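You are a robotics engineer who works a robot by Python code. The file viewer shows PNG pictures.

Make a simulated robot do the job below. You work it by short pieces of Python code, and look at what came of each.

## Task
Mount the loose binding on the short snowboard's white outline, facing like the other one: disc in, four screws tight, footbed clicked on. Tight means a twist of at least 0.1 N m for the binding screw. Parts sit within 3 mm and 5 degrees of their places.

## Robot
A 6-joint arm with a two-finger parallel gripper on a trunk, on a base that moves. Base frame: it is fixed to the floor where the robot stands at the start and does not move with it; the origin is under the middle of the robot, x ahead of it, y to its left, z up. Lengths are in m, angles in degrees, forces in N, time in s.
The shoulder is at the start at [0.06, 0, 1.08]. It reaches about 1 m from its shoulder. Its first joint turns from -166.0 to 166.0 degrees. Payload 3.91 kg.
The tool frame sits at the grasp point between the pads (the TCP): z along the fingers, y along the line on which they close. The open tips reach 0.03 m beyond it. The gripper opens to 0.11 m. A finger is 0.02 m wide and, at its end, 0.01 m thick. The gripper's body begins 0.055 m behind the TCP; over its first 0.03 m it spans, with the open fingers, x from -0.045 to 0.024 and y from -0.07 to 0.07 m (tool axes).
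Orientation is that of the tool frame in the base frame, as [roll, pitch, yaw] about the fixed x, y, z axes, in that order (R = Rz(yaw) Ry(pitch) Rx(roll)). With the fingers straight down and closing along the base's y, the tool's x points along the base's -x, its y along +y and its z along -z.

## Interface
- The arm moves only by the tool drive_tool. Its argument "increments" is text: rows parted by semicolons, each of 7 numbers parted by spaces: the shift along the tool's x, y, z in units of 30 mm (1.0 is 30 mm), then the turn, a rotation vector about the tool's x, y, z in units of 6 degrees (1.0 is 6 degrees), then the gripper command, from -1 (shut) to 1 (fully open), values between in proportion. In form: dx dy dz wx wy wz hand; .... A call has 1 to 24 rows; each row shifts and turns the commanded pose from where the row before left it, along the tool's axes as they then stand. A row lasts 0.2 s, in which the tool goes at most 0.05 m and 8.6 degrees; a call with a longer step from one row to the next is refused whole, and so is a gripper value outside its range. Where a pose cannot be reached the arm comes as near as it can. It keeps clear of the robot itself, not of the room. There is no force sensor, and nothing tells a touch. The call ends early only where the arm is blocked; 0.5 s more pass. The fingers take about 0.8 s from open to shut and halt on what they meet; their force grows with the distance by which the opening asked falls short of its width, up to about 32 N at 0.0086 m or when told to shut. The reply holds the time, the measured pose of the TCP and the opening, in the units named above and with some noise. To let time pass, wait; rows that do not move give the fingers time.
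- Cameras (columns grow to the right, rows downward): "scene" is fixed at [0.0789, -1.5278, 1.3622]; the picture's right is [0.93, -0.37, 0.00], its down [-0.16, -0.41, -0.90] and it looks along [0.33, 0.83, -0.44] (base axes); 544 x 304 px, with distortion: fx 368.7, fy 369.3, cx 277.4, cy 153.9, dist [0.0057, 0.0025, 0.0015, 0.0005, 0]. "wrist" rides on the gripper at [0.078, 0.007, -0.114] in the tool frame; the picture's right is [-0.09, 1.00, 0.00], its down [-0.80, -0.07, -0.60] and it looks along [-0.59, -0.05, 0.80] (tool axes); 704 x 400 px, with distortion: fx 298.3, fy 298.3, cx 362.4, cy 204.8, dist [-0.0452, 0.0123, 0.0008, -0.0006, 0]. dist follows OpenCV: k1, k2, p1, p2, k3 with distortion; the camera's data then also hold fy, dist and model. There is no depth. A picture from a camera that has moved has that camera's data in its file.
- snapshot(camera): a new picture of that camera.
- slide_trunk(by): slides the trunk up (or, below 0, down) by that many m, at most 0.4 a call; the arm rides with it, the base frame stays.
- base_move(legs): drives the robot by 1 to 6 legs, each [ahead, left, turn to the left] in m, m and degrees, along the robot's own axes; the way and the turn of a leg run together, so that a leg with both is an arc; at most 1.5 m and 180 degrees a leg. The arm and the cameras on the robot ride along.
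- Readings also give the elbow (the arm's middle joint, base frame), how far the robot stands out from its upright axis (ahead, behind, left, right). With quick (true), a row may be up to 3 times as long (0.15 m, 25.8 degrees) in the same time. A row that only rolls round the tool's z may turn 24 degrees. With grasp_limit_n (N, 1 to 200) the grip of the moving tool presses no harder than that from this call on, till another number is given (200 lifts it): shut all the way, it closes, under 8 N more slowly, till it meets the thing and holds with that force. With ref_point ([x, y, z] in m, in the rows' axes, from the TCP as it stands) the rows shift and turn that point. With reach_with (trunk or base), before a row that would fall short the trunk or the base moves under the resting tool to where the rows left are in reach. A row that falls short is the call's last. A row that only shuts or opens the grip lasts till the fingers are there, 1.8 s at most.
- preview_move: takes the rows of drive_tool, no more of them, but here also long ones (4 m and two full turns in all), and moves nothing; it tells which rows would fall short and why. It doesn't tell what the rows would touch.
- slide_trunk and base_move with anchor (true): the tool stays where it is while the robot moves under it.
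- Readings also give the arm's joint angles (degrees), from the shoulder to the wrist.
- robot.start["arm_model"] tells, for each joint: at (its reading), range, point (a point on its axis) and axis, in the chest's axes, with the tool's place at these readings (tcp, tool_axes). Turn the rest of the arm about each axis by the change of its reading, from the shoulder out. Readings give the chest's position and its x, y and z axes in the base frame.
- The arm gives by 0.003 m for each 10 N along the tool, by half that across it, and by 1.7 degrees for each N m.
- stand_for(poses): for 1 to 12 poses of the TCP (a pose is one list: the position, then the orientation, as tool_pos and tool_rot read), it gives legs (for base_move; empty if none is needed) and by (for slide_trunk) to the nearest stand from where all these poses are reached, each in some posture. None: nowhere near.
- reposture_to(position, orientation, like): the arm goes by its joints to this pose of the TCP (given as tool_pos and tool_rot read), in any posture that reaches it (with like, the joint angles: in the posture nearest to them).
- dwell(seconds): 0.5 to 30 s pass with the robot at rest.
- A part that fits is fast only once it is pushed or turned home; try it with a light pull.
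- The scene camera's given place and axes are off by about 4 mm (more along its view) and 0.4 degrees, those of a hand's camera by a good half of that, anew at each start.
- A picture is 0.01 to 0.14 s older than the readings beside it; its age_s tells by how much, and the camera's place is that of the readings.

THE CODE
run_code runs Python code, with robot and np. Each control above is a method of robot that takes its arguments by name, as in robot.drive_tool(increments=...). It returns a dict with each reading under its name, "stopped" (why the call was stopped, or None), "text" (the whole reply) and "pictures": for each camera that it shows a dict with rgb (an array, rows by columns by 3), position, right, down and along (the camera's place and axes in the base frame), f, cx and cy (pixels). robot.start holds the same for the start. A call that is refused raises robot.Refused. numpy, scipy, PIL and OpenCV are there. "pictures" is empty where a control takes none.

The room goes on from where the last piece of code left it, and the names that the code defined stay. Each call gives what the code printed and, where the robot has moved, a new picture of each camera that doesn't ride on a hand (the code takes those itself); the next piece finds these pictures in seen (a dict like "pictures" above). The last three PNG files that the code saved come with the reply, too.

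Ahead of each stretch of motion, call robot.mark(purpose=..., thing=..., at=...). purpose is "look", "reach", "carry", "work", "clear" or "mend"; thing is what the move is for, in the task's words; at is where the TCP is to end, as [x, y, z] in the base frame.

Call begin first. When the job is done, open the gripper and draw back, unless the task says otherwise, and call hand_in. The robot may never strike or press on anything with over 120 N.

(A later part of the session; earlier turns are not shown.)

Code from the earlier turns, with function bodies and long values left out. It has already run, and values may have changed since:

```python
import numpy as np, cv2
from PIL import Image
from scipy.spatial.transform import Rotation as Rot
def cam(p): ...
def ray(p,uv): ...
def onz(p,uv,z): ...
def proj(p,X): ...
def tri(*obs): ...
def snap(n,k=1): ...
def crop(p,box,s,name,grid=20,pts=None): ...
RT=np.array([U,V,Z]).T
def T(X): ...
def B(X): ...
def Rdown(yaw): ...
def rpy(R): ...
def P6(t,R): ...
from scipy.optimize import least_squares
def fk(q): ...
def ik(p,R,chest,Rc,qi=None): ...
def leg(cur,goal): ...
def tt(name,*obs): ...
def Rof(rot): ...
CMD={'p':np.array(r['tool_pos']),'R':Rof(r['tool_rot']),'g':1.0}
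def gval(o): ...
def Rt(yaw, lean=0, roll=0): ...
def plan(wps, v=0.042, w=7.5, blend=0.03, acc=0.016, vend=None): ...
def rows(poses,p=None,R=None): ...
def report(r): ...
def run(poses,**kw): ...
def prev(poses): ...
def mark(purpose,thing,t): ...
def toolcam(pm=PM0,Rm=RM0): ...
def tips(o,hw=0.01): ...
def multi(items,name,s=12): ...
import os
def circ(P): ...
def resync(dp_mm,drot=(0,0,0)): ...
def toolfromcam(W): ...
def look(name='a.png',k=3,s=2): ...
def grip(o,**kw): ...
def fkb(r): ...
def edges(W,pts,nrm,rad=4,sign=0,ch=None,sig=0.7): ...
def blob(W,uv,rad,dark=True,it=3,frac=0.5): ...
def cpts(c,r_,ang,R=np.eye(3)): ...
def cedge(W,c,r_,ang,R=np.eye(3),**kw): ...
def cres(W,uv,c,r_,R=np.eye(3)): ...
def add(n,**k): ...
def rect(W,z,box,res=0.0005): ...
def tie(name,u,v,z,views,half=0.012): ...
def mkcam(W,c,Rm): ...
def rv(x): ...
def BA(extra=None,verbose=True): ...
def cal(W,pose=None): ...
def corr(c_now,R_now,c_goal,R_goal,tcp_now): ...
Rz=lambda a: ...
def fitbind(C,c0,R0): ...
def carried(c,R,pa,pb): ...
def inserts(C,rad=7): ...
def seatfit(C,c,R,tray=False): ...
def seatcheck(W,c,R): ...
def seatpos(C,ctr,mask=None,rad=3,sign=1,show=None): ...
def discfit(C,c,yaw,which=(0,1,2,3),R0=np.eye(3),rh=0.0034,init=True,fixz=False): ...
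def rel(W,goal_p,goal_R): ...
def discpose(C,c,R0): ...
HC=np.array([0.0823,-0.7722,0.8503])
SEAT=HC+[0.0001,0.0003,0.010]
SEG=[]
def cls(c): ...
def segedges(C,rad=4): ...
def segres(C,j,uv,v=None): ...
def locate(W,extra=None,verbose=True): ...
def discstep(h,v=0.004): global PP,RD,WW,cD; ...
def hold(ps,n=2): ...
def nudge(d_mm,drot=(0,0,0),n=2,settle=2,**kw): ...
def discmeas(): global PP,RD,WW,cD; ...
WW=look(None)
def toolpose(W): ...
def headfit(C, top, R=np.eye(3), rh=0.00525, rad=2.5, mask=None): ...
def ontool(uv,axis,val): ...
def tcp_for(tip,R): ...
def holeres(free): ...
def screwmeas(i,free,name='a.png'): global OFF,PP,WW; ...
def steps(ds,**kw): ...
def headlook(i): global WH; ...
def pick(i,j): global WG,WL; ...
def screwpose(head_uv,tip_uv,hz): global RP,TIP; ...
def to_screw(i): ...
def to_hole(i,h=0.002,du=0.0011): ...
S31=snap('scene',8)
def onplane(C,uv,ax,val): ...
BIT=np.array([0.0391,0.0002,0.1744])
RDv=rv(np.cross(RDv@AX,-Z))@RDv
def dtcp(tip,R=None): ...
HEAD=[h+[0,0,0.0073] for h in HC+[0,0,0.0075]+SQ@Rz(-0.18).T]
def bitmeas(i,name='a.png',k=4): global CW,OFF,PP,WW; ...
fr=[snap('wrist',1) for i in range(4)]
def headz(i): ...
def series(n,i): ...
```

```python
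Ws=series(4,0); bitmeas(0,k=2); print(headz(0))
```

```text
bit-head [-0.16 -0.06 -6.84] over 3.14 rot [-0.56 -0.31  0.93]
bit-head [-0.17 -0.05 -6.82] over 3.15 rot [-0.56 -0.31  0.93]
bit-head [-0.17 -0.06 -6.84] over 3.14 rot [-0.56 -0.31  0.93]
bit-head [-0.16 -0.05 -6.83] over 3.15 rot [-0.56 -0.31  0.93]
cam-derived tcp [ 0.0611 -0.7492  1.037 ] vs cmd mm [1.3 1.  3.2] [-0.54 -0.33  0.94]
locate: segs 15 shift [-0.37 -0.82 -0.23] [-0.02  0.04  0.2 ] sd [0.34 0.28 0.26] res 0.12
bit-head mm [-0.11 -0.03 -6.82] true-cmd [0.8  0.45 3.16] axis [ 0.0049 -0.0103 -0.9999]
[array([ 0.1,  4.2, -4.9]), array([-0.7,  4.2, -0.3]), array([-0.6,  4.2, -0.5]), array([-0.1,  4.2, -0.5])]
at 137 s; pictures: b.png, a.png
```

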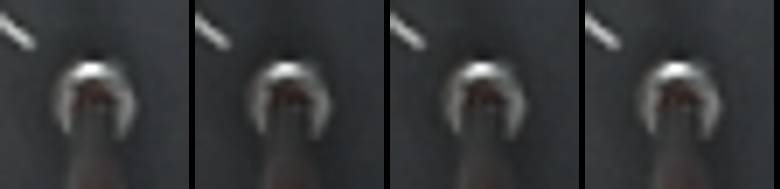

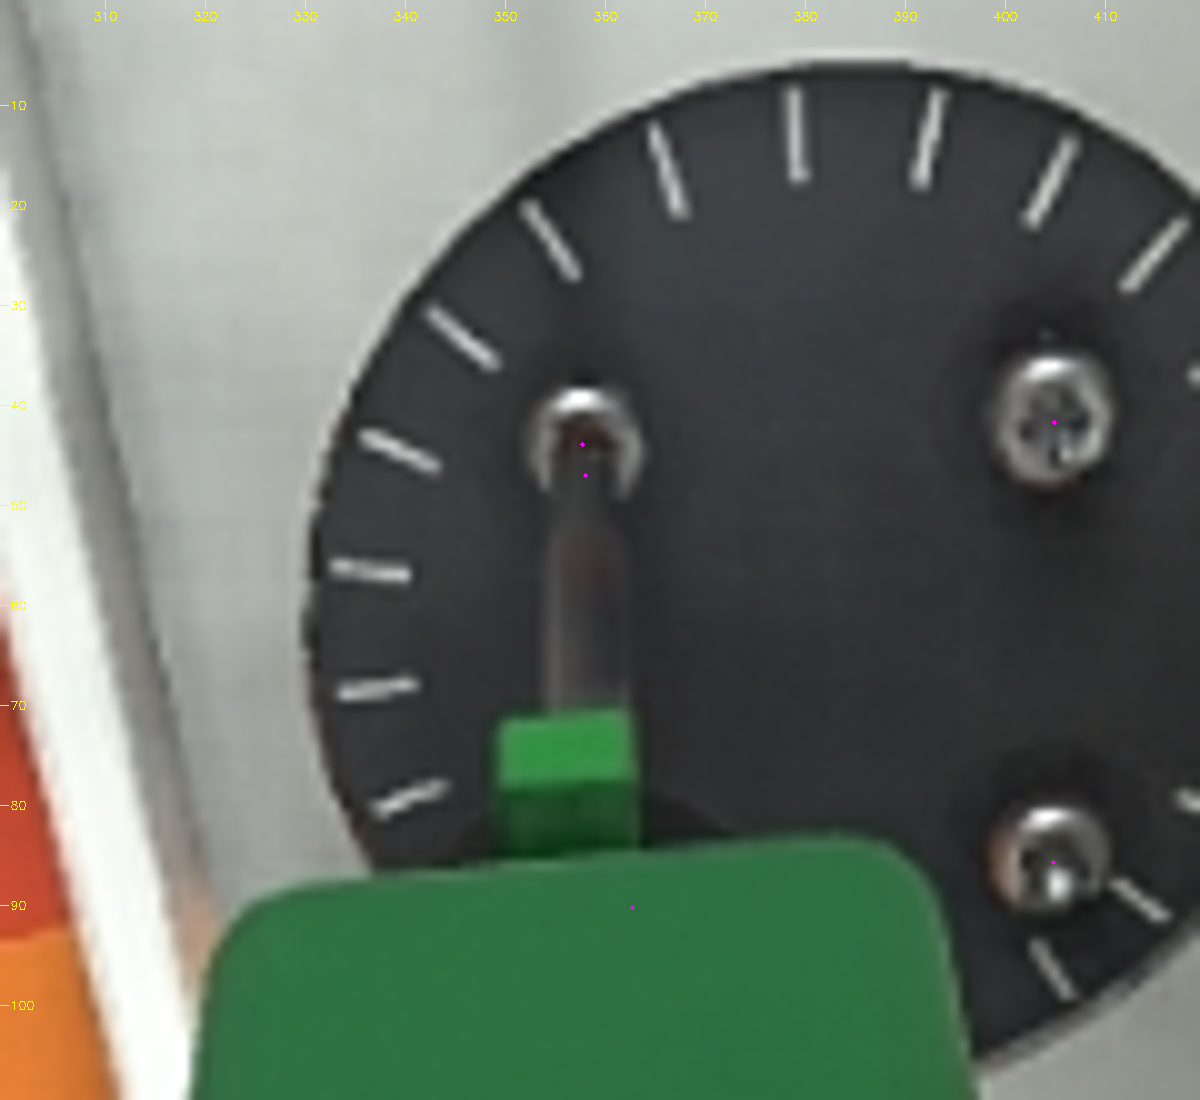

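```python
BIAS=np.array([1.5,-0.9,0])*1e-3
def to_head(i,h=0.0025):
    t0=T(CMD['p']); tp=dtcp(HEAD[i]+[0,0,h]-BIAS)
    mark('reach','screw',tp)
    up=tp[2]+0.008
    ps=plan([([t0[0],t0[1],up],RDv),([tp[0],tp[1],up],RDv),(tp,RDv)],v=0.016,blend=0.005,acc=0.005,vend=0.003); print(len(ps))
    run(ps); bitmeas(i,k=2); print(headz(i))
to_head(2)
```

```text
10
t 139.6 stopped None tcp [ 0.1014 -0.789   1.0462] err mm [ 1.4  1.7 -0.1] rot err [-0.17  0.08 -0.12] open 0.0419 q [2.8, 20.3, 0.0, 106.0, 1.0, 40.8, -2.9]
cam-derived tcp [ 0.1017 -0.7903  1.0459] vs cmd mm [ 1.7  0.4 -0.5] [-0.14 -0.03 -0.01]
locate: segs 6 shift [-0.4   0.03 -0.16] [ 0.    0.01 -0.02] sd [0.36 0.31 0.43] res 0.14
bit-head mm [-0.32  1.21  1.96] true-cmd [ 1.2   0.78 -0.55] axis [-0.0001 -0.0026 -1.    ]
[array([ 1.1,  4.2, -0.2]), array([-3. ,  4.2, -2.6]), array([-0. ,  4.2, -1.3]), array([ 0.3,  4.2, -0.8])]
at 140 s; pictures: scene, a.png
```

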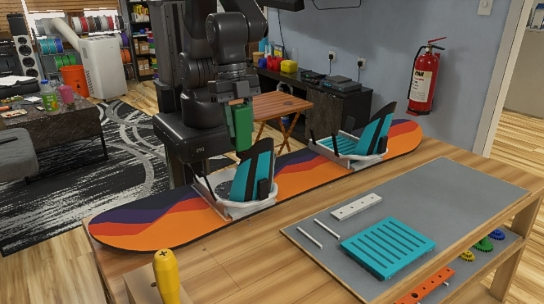

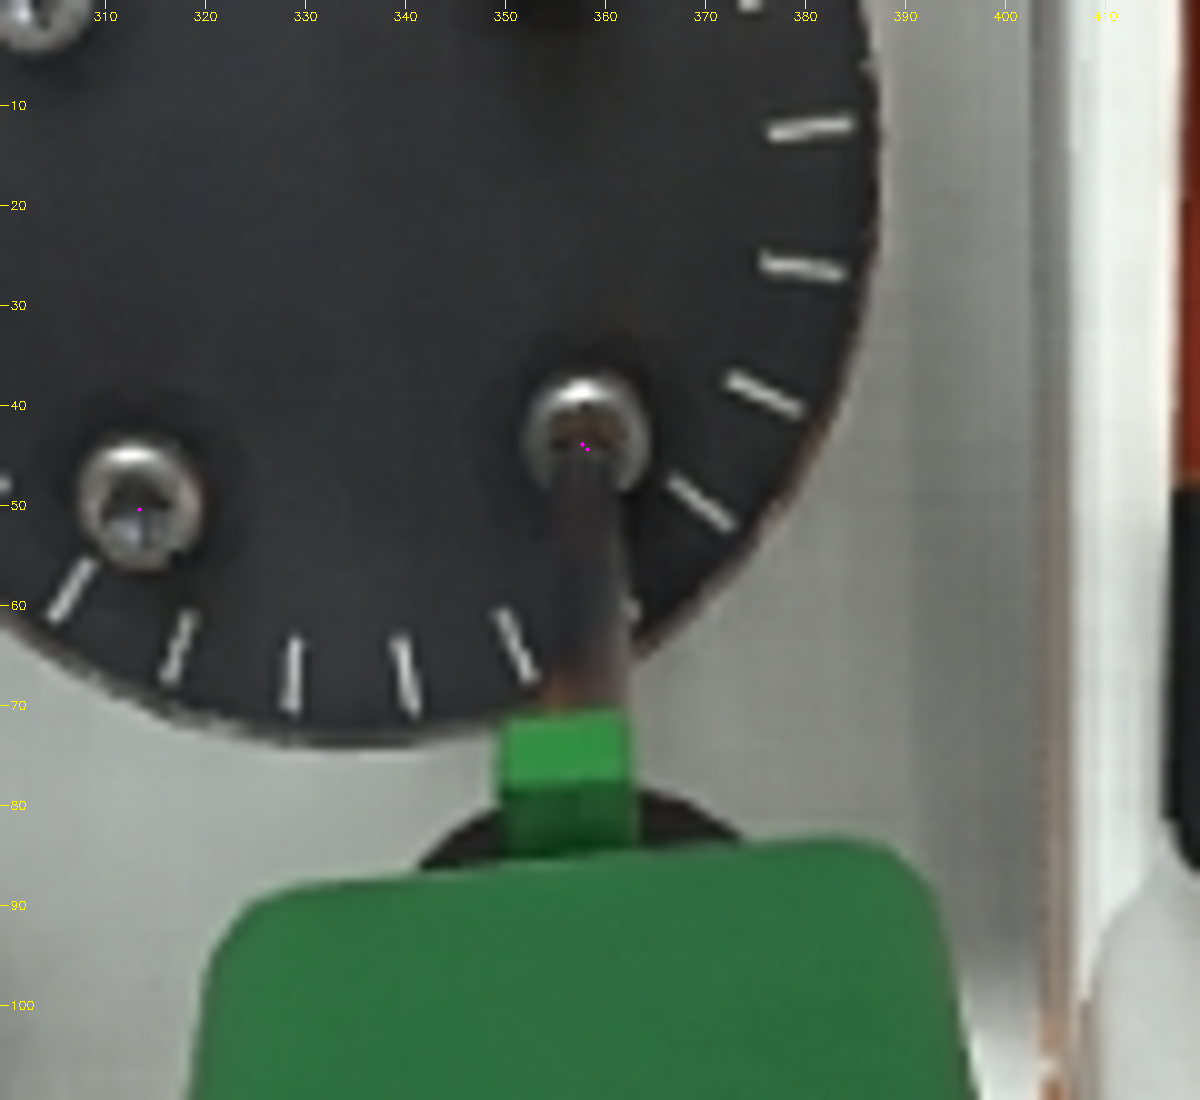

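```python
def drive(i,gain=0.6):
    mark('work','screw',dtcp(HEAD[i]+[0,0,-0.0068]))
    lat=-gain*OFF[:2]; z0=(T(CMD['p'])+T(CMD['R']@BIT)-HEAD[i])[2]*1e3
    zs=list(np.linspace(z0,-6,6)[1:])+list(np.linspace(-6,-10.2,15)[1:])+[-10.2]*3
    zs[0]=z0-0.8
    steps([[lat[0],lat[1],z-z0] for z in zs]); return series(3,i)
Ws=drive(2); bitmeas(2,k=2); print(headz(2))
```

```text
t 144.1 stopped None tcp [ 0.1019 -0.7891  1.0391] err mm [1.6 2.3 5.5] rot err [-0.47 -0.01  0.  ] open 0.0419 q [3.0, 21.2, 0.0, 106.5, 1.4, 39.1, -3.5]
bit-head [-0.33  0.23 -6.6 ] over 3.58 rot [-0.5  -0.18 -0.06]
bit-head [-0.27  0.03 -6.66] over 3.52 rot [-0.54 -0.15 -0.  ]
bit-head [-0.26  0.03 -6.69] over 3.49 rot [-0.53 -0.12  0.09]
cam-derived tcp [ 0.1017 -0.7893  1.037 ] vs cmd mm [1.5 2.2 3.4] [-0.46 -0.06  1.3 ]
locate: segs 6 shift [-0.47 -0.73 -0.16] [-0.01  0.04  0.21] sd [0.37 0.31 0.38] res 0.12
bit-head mm [-0.24  0.18 -6.43] true-cmd [1.03 1.48 3.75] axis [ 0.0002 -0.0083 -1.    ]
[array([ 0.9,  4.2, -0.4]), array([2.1, 4.2, 0.2]), array([-0.2,  4.2, -5.3]), array([ 0.2,  4.2, -1. ])]
at 145 s; pictures: scene, b.png, a.png
```

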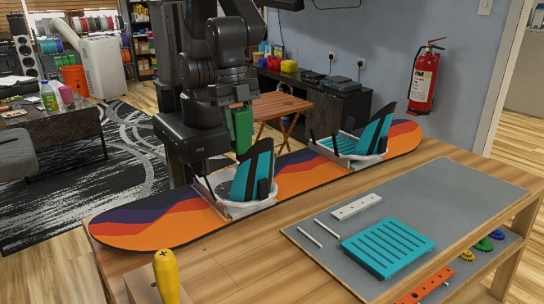

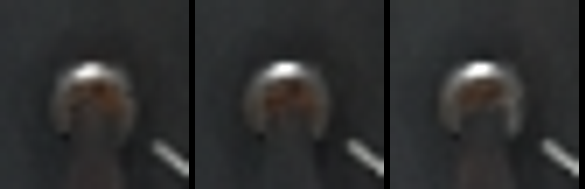

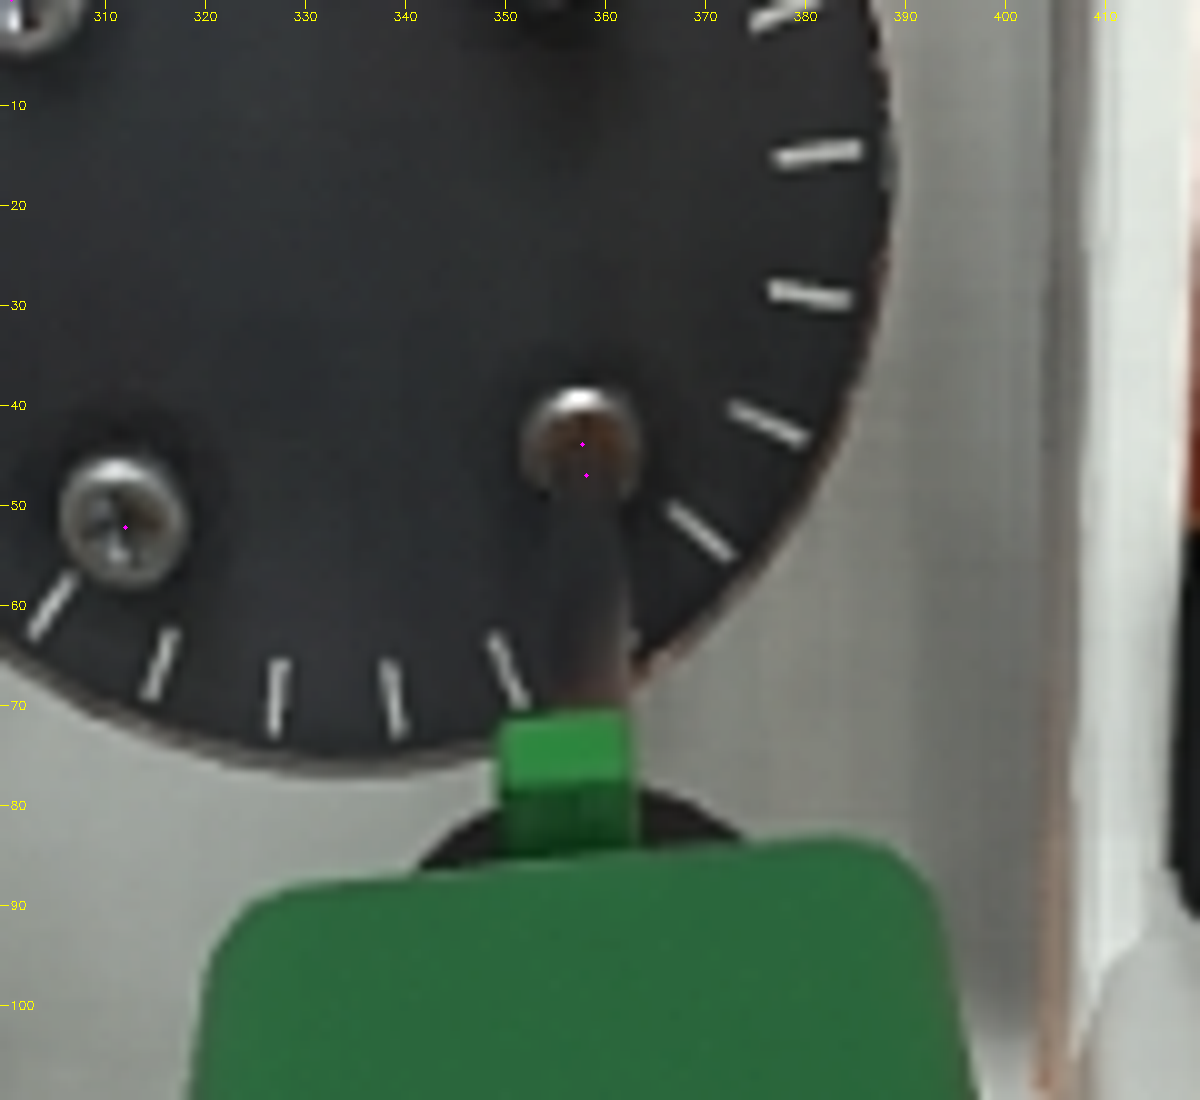

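```python
Ws=series(2,2)
BIAS=np.array([1.3,-0.2,0])*1e-3
to_head(1)
```

```text
bit-head [-0.27  0.08 -6.64] over 3.55 rot [-0.48 -0.03  1.35]
bit-head [-0.27  0.07 -6.65] over 3.54 rot [-0.48 -0.03  1.35]
9
t 147.1 stopped None tcp [ 0.1007 -0.7512  1.0469] err mm [0.4 0.2 0.6] rot err [ 0.03  0.07 -0.12] open 0.0419 q [3.4, 16.0, 0.0, 111.5, 1.2, 39.5, -3.6]
cam-derived tcp [ 0.1    -0.7507  1.0464] vs cmd mm [-0.3  0.7  0.1] [-0.17  0.03 -0.03]
locate: segs 8 shift [ 0.17 -5.33  0.65] [-0.03  0.03  0.41] sd [0.44 0.45 0.63] res 0.12
bit-head mm [-1.46 -5.02  3.36] true-cmd [ 0.03 -4.73  0.86] axis [-0.0011 -0.0027 -1.    ]
[array([-0.1,  4.2, -5.6]), array([-0.4,  4.2, -1.5]), array([ 0.5,  4.2, -4.3]), array([-0.5,  4.2, -1.3])]
at 147 s; pictures: scene, b.png, a.png
```

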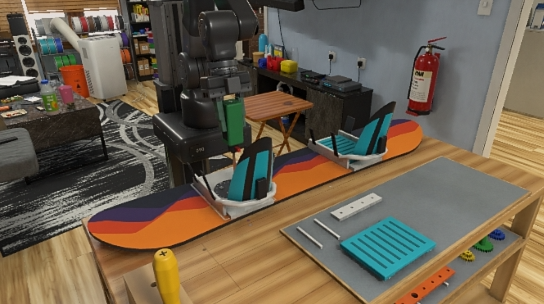

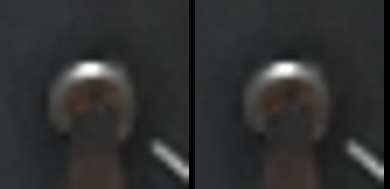

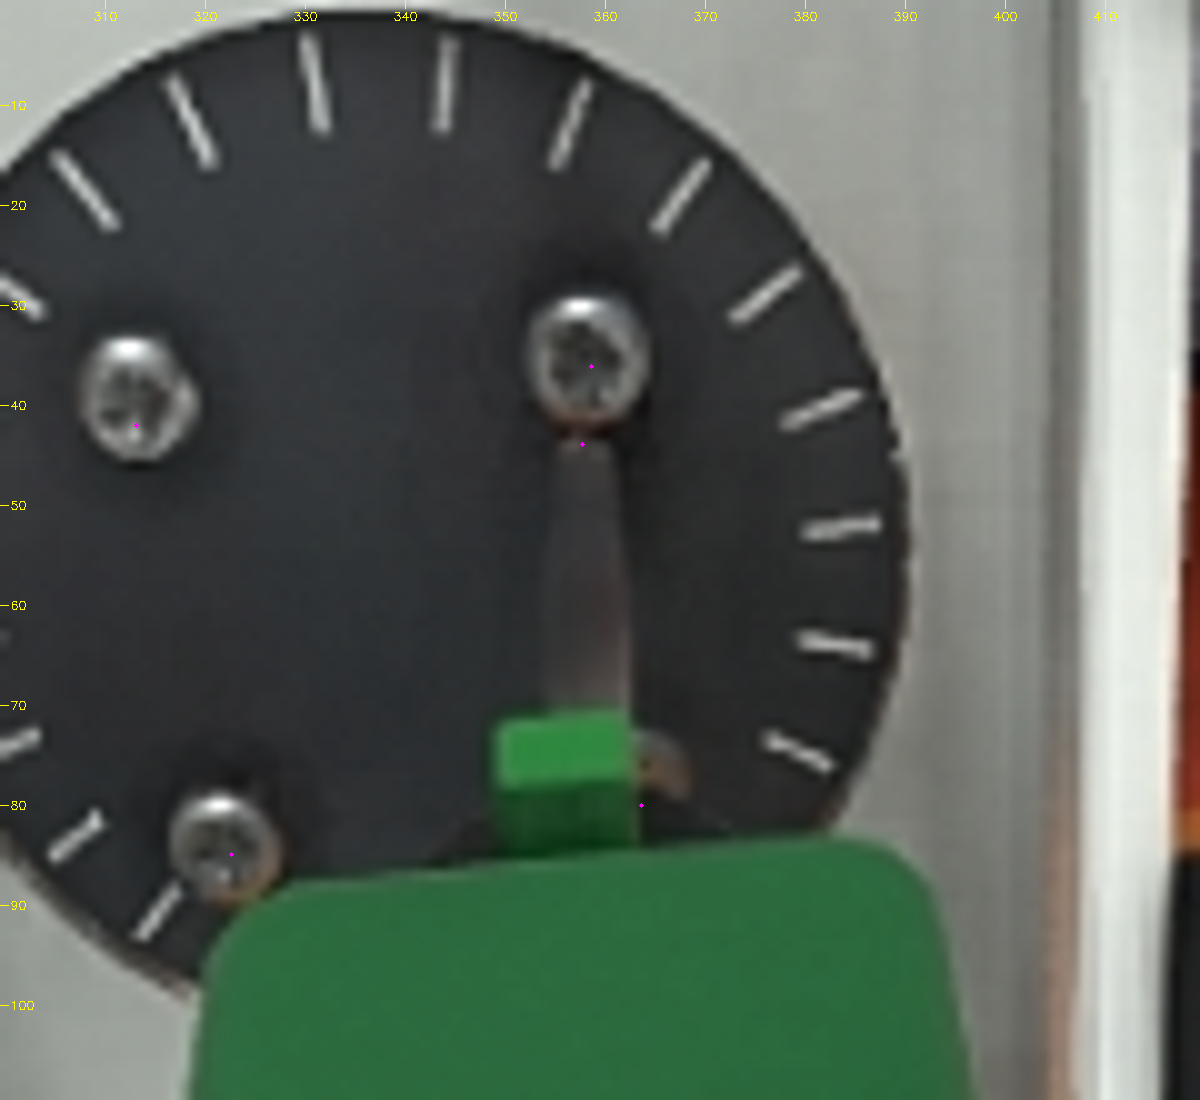

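```python
def boardfit(W,x0=np.zeros(3)):
    p0,R0=toolpose(W); x=np.array(x0,float)
    def tob(x,dz=0):
        Rb=RT@Rz(x[2])@RT.T; c=B(np.r_[HC[:2],0]); return c+Rb.T@(p0+[0,0,dz]-c-B(np.r_[x[:2],0])),Rb.T@R0
    dz=0
    for it in range(4):
        e={j:uv for j,uv in segedges(cal(W,tob(x,dz)),7 if it<2 else 2).items() if SEG[j]['n']>=8 and SEG[j]['u0']>-0.1}
        f=least_squares(lambda y:np.concatenate([[y[3]/.0007]]+[segres(cal(W,tob(y[:3],y[3])),j,uv)/.6 for j,uv in e.items()]),np.r_[x,dz],x_scale=[1e-3,1e-3,.1,1e-3],loss='soft_l1'); x=f.x[:3]; dz=f.x[3]
    print('board shift mm',(x[:2]*1e3).round(2),'yaw',x[2].round(2),'dz',round(dz*1e3,2),'segs',len(e),np.median(np.abs(f.fun)).round(2)); return x
GB=boardfit(WW,[0,0.005,-0.4])
S36=snap('scene',6)
Image.fromarray(np.vstack([np.array(Image.fromarray(s['rgb'][90:270,70:450]).resize((1520,720),Image.BICUBIC)) for s in (S31,S36)])).save('a.png')
crop(WW,(0,0,704,280),2,'b.png',50)
```

```text
board shift mm [-0.41  6.14] yaw -0.51 dz -0.04 segs 10 0.1
at 147 s; pictures: a.png, b.png
```

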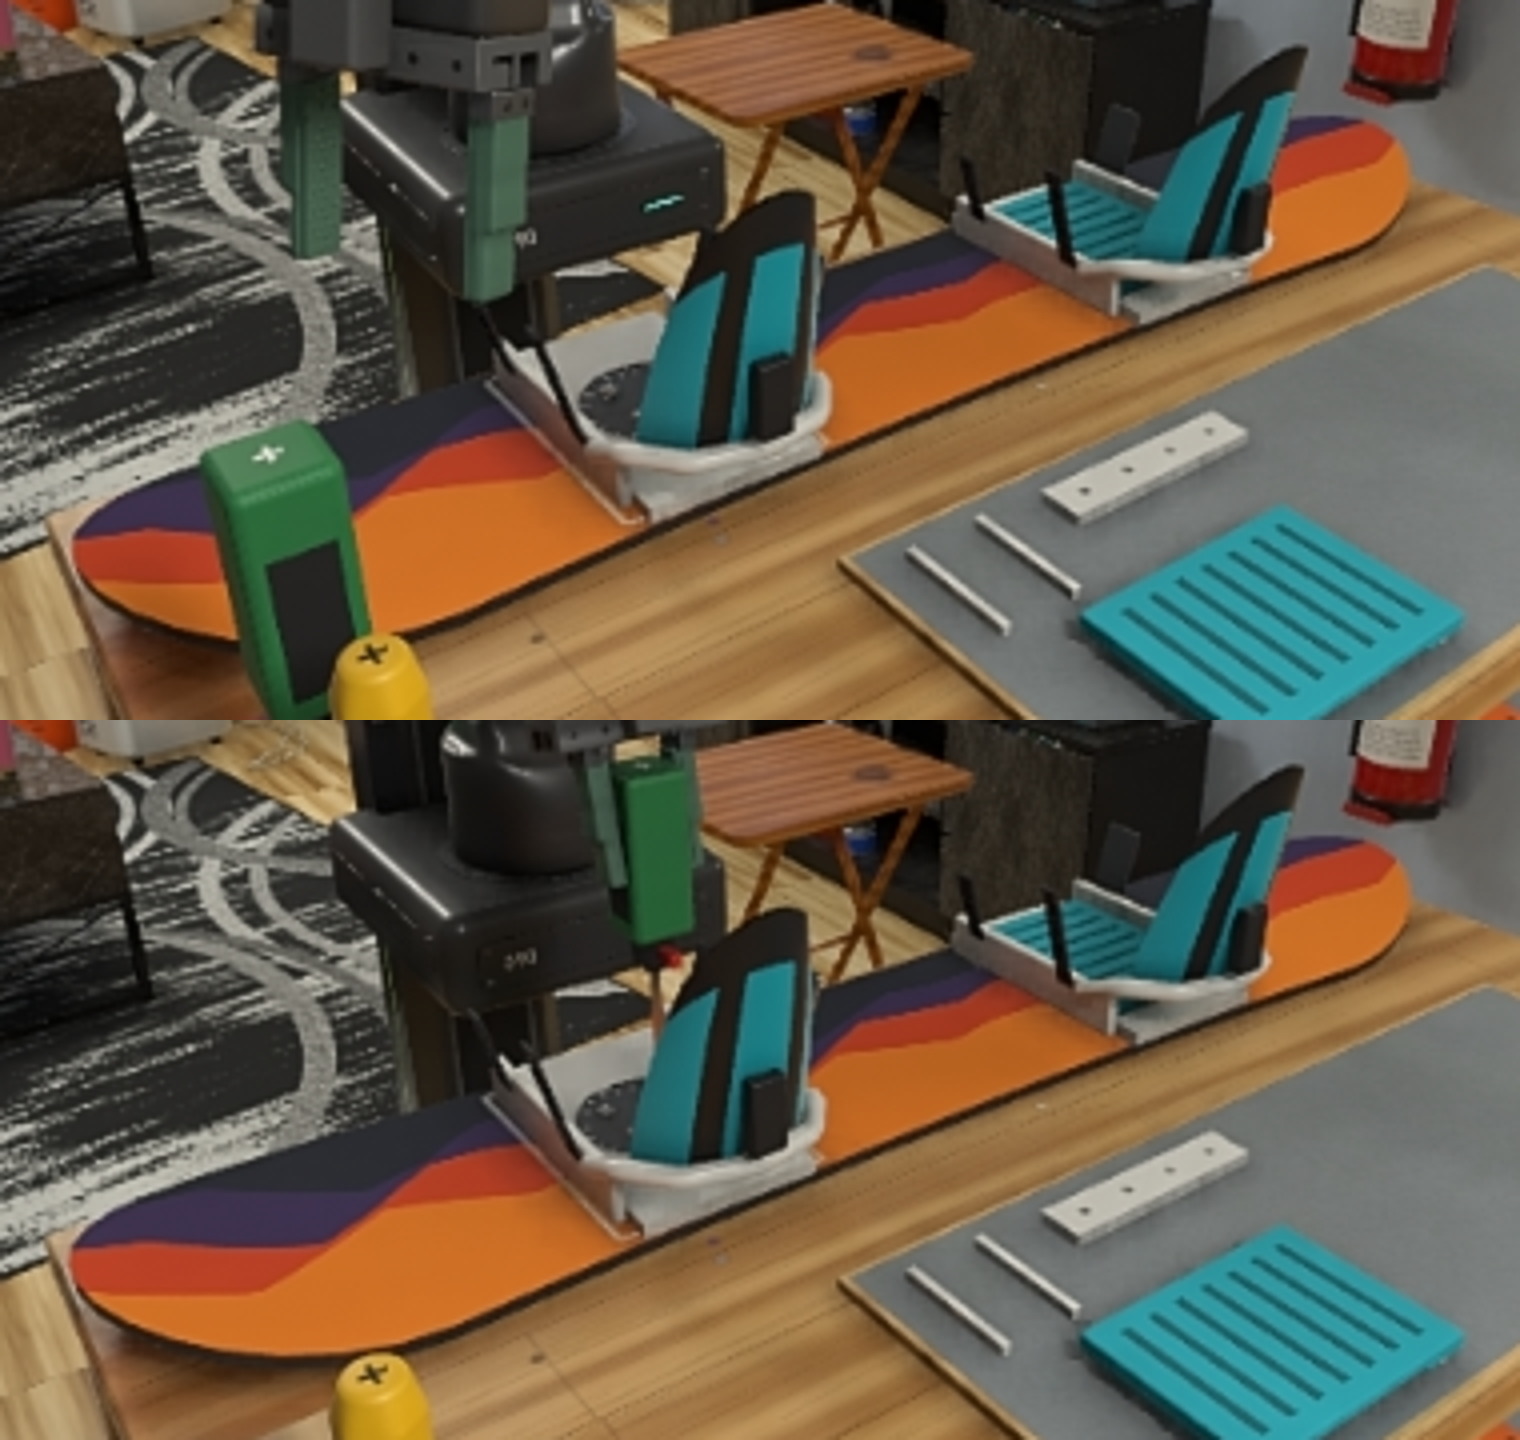

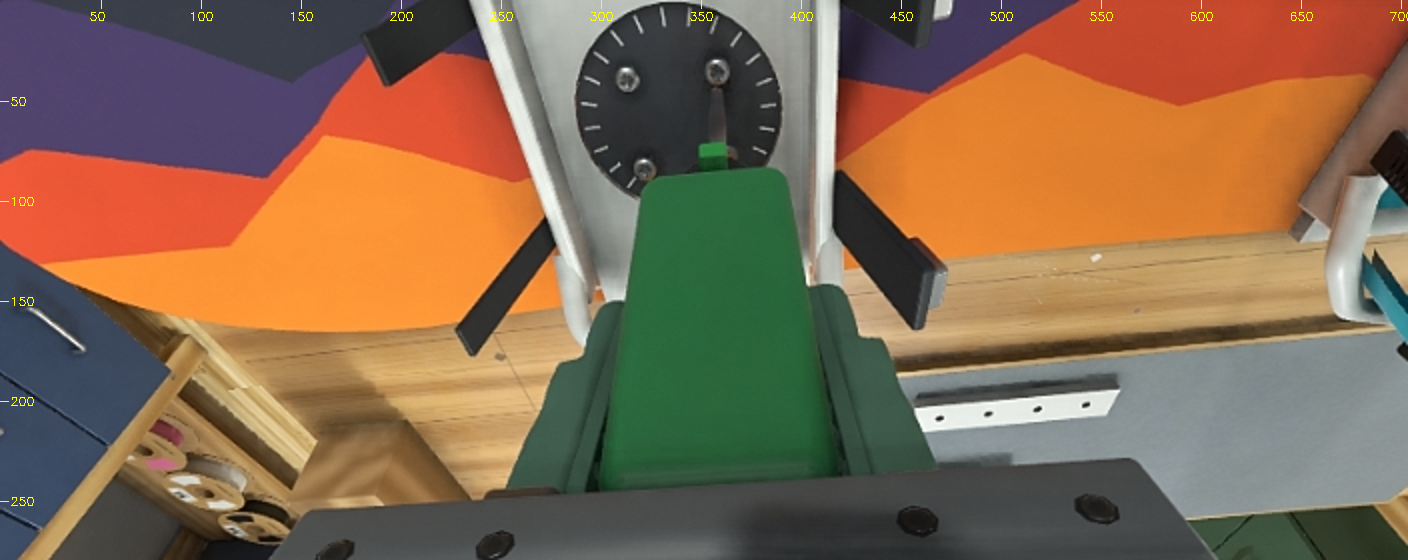

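```python
BYAW=-0.18
def moveboard(x):
    global HC,HEAD,BYAW,SEAT
    c=np.r_[HC[:2],0]; f=lambda X:c+(np.array(X)-c)@Rz(x[2]).T+np.r_[x[:2],0]
    for s in SEG:
        e=f([[s['u0'],s['v'][0],0],[s['u1'],s['v'][1],0]]); s['u0'],s['u1']=e[:,0]; s['v']=e[:,1]
    HEAD=[f(h) for h in HEAD]; HC=f(HC); BYAW+=x[2]; SEAT=HC+[0,0,.01]
moveboard(GB)
PP=locate(WW); CW=cal(WW,PP); OFF=(T(PP[0]+PP[1]@BIT)-HEAD[1])*1e3; print(OFF,headz(1))
mark('reach','screw',dtcp(HEAD[1]+[0,0,.002]))
d=-OFF*np.array([0.7,0.9,0]); d[2]=-0.7
r=steps([d*.35,d*.8,d,d]); bitmeas(1,k=2)
```

```text
locate: segs 10 shift [-0.01  0.   -0.04] [-0. -0.  0.] sd [0.31 0.25 0.27] res 0.1
[-1.3224 -5.5539  2.6774] [array([ 0.4,  4.2, -4.4]), array([-0.1,  4.2, -0.5]), array([ 0.8,  4.2, -3.8]), array([ 0. ,  4.2, -0.8])]
t 148.0 stopped None tcp [ 0.1022 -0.745   1.0459] err mm [0.9 1.4 0.3] rot err [ 0.03  0.07 -0.12] open 0.0419 q [3.2, 15.4, 0.0, 112.4, 1.1, 39.2, -3.4]
cam-derived tcp [ 0.1027 -0.7452  1.0456] vs cmd mm [1.5 1.3 0. ] [-0.07  0.07 -0.08]
locate: segs 12 shift [-0.66 -0.6   0.13] [-0.02  0.02  0.01] sd [0.33 0.28 0.27] res 0.15
bit-head mm [ 0.25 -0.26  2.02] true-cmd [0.67 0.71 0.22] axis [-0.0016 -0.0011 -1.    ]
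at 148 s; pictures: scene, a.png
```

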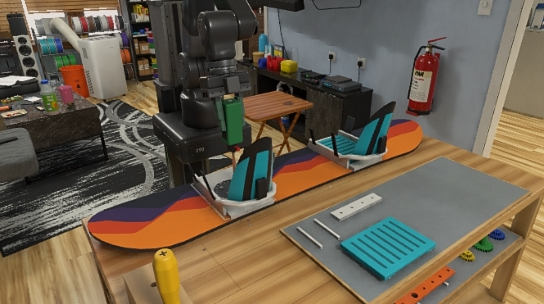

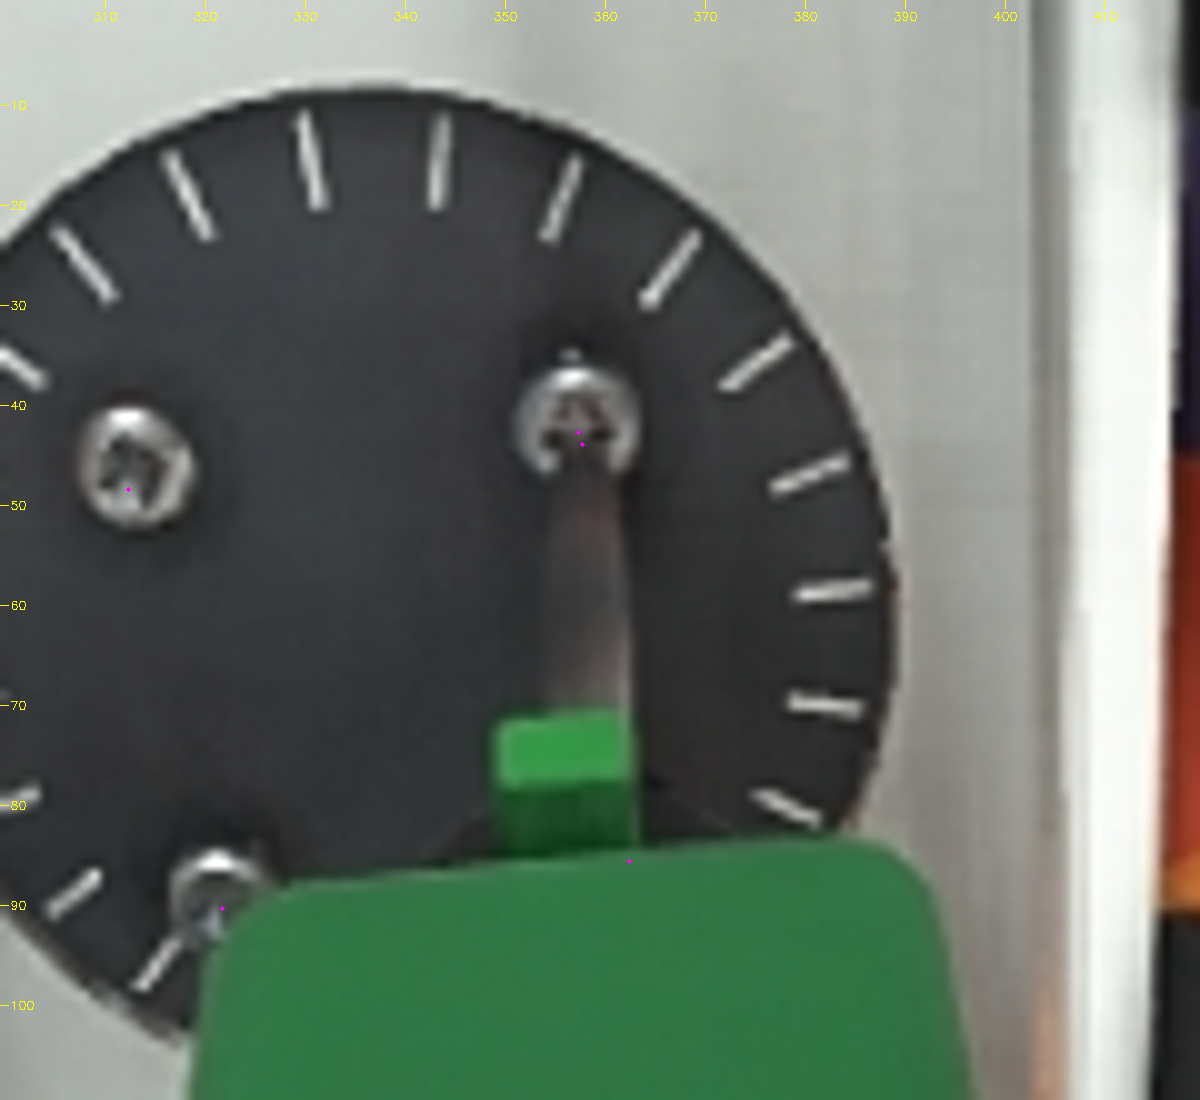

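```python
Ws=drive(1); Ws=series(3,1); bitmeas(1,k=2); print(headz(1))
```

```text
t 152.5 stopped None tcp [ 0.1026 -0.7446  1.0373] err mm [1.5 1.7 3.7] rot err [-0.27  0.08  0.88] open 0.0419 q [3.3, 16.5, 0.0, 113.1, 1.3, 37.3, -4.6]
bit-head [-0.07 -0.36 -6.87] over 3.33 rot [-0.28  0.2   0.94]
bit-head [-0.21 -0.36 -6.93] over 3.27 rot [-0.27  0.15  1.24]
bit-head [-0.2  -0.36 -6.94] over 3.26 rot [-0.27  0.15  1.24]
bit-head [-0.21 -0.37 -6.94] over 3.26 rot [-0.27  0.15  1.24]
bit-head [-0.21 -0.36 -6.93] over 3.26 rot [-0.27  0.15  1.24]
bit-head [-0.2  -0.36 -6.93] over 3.26 rot [-0.27  0.15  1.24]
cam-derived tcp [ 0.1022 -0.7451  1.0364] vs cmd mm [1.1 1.2 2.8] [-0.26  0.13  1.25]
locate: segs 13 shift [-0.61 -0.21  0.27] [-0.01  0.05  0.07] sd [0.37 0.26 0.25] res 0.11
bit-head mm [-0.18 -0.35 -6.94] true-cmd [0.6  1.1  3.26] axis [-0.0028 -0.0048 -1.    ]
[array([ 0.4,  4.2, -4.8]), array([-0.2,  4.2, -4.6]), array([ 0.2,  4.2, -0.2]), array([ 0.1,  4.2, -0.5])]
at 153 s; pictures: scene, b.png, a.png
```

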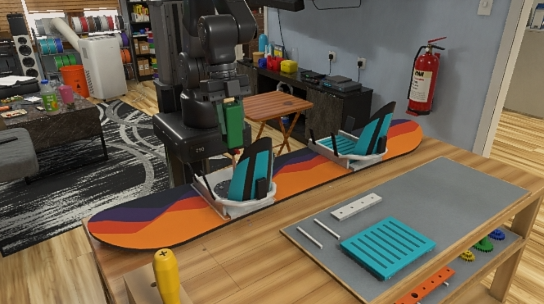

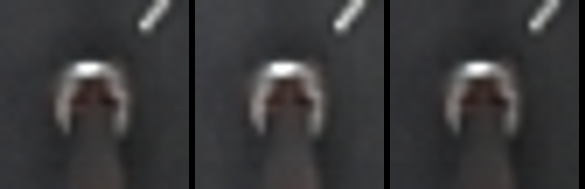

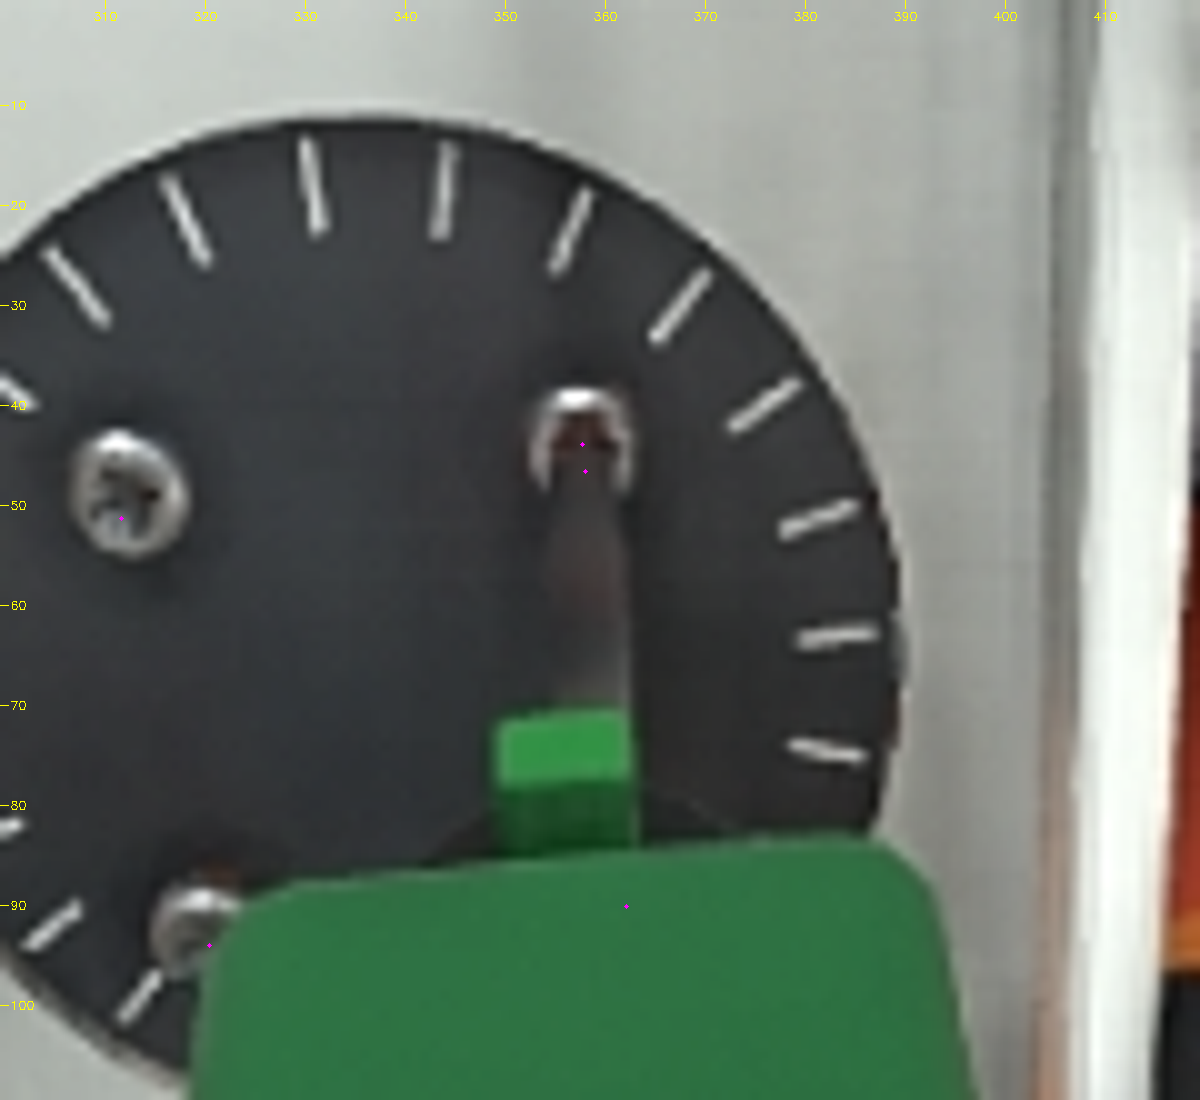

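```python
def liftoff(i,h=16):
    mark('clear','screw',dtcp(HEAD[i]+[0,0,0.008]))
    tip0=T(CMD['p'])+T(CMD['R']@BIT); Ru=rv(np.radians([0,0,1.2]))@RDv
    ps=[(B(dtcp(tip0+[0,0,dz*1e-3],Ru)),Ru,-1) for dz in (2,3.5,5,8,12,h,h+2)]
    run(ps); bitmeas(i,k=2); boardfit(WW)
liftoff(1)
```

```text
t 154.5 stopped None tcp [ 0.1026 -0.7441  1.0502] err mm [ 1.5  2.2 -1.4] rot err [-0.07 -0.12 -0.28] open 0.0419 q [3.5, 14.8, 0.0, 112.1, 1.7, 40.3, -5.1]
cam-derived tcp [ 0.1027 -0.744   1.0498] vs cmd mm [ 1.6  2.4 -1.9] [-0.04 -0.1  -0.28]
locate: segs 9 shift [-2.03 -5.01  0.81] [-0.02  0.09  0.45] sd [0.55 0.39 0.46] res 0.13
bit-head mm [-0.69 -3.52  6.86] true-cmd [-0.44 -2.69 -0.94] axis [ 0.0002 -0.0013 -1.    ]
board shift mm [2.38 5.58] yaw -0.57 dz 0.59 segs 11 0.13
at 154 s; pictures: scene, a.png
```

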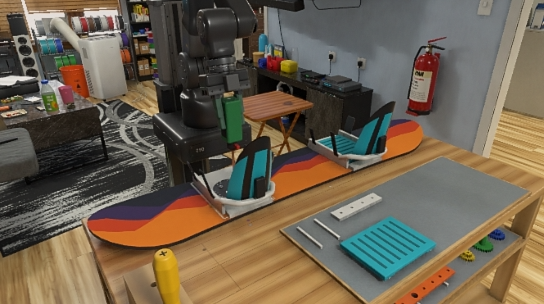

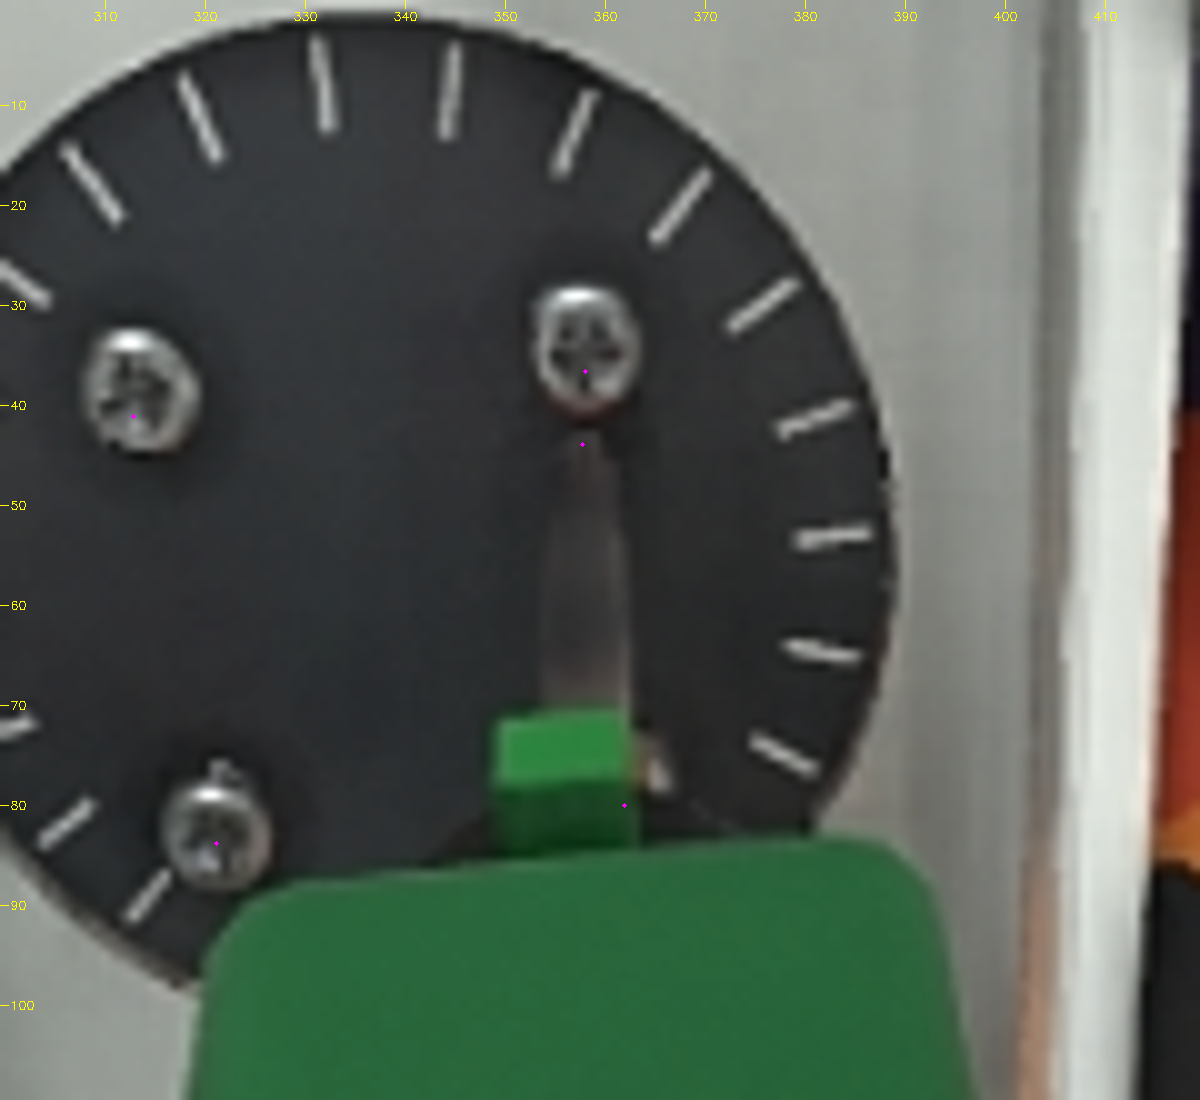

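```python
GB=boardfit(WW,[0.002,0.005,-0.5]); moveboard(GB); print(HC,BYAW)
BIAS=np.array([0.6,0.8,0])*1e-3
tp=dtcp(HEAD[3]+[0,0,0.0028]-BIAS); mark('reach','screw',tp)
r=run(plan([(tp+[0,0,.005],RDv),(tp,RDv)],v=0.016,blend=0.004,acc=0.005,vend=0.003)); bitmeas(3,k=2); print(headz(3))
```

```text
board shift mm [2.38 5.58] yaw -0.57 dz 0.59 segs 11 0.13
[ 0.0843 -0.7605  0.8503] -1.2586877272556558
t 156.3 stopped None tcp [ 0.0629 -0.7782  1.0466] err mm [ 0.4  2.  -0. ] rot err [-0.37  0.09 -0.02] open 0.0419 q [9.2, 20.2, 0.0, 105.5, 3.2, 41.2, -10.8]
cam-derived tcp [ 0.0626 -0.7789  1.047 ] vs cmd mm [0.  1.4 0.3] [-0.26  0.02 -0.02]
locate: segs 5 shift [ 0.25  0.54 -0.27] [ 0.01 -0.01 -0.02] sd [0.41 0.37 0.61] res 0.15
bit-head mm [-0.28  0.4   2.79] true-cmd [ 0.39  2.05 -0.02] axis [-0.0004 -0.0048 -1.    ]
[array([-3.2,  4.2, -2.7]), array([ 0.8,  4.2, -0.4]), array([-0.5,  4.2, -5. ]), array([-0.2,  4.2, -1. ])]
at 156 s; pictures: scene, a.png
```

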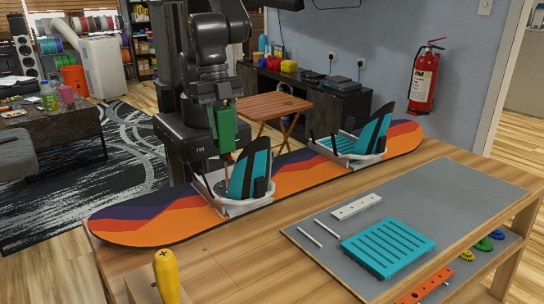

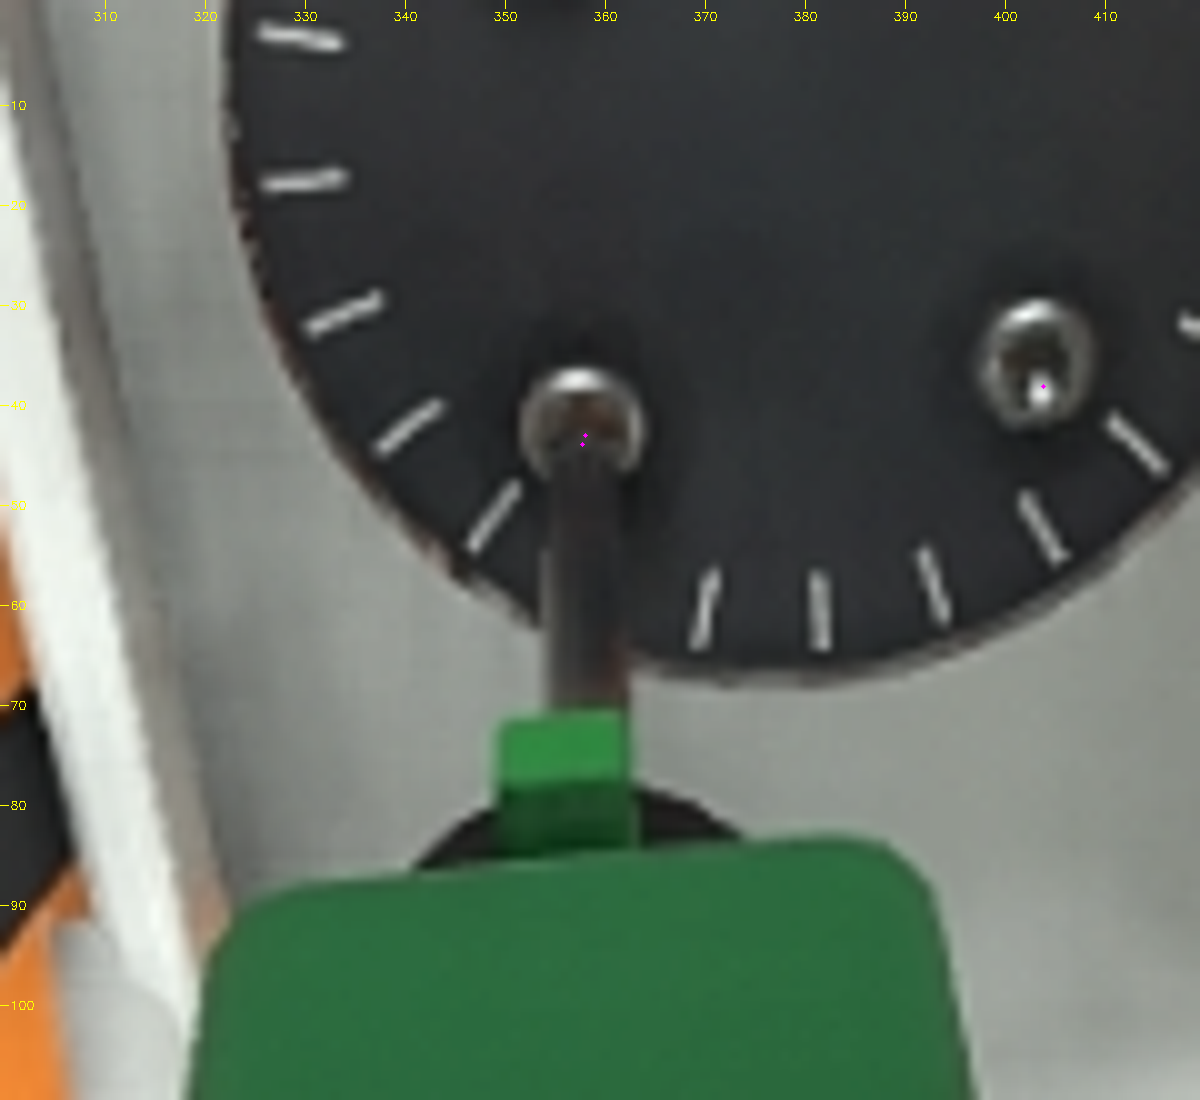

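```python
Ws=drive(3,0.3); Ws=series(3,3); bitmeas(3,k=2); print(headz(3))
```

```text
t 160.8 stopped None tcp [ 0.0632 -0.7787  1.0376] err mm [0.6 1.6 4. ] rot err [-0.57  0.09  0.08] open 0.0419 q [9.1, 21.3, 0.0, 106.3, 3.3, 39.3, -11.0]
bit-head [-0.18 -0.57 -7.09] over 3.09 rot [-0.64  0.1   0.06]
bit-head [-0.21 -0.52 -7.  ] over 3.18 rot [-0.64  0.13  0.22]
bit-head [-0.03 -0.64 -7.21] over 2.98 rot [-0.68  0.1   0.31]
bit-head [-0.07 -0.77 -7.51] over 2.67 rot [-0.59  0.11  1.31]
bit-head [-0.1  -0.76 -7.51] over 2.67 rot [-0.58  0.11  1.31]
bit-head [-0.1  -0.76 -7.51] over 2.67 rot [-0.58  0.11  1.31]
cam-derived tcp [ 0.0628 -0.7785  1.0362] vs cmd mm [0.2 1.9 2.5] [-0.58  0.16  1.38]
locate: segs 6 shift [0.32 0.39 0.25] [0.01 0.01 0.19] sd [0.39 0.33 0.53] res 0.15
bit-head mm [-0.29 -0.49 -7.04] true-cmd [0.66 2.18 3.14] axis [-0.0025 -0.0099 -0.9999]
[array([-3.1,  4.2, -2.2]), array([2.7, 4.2, 0.4]), array([-0.9,  4.2, -4.8]), array([-0.5,  4.2, -5.3])]
at 162 s; pictures: scene, b.png, a.png
```

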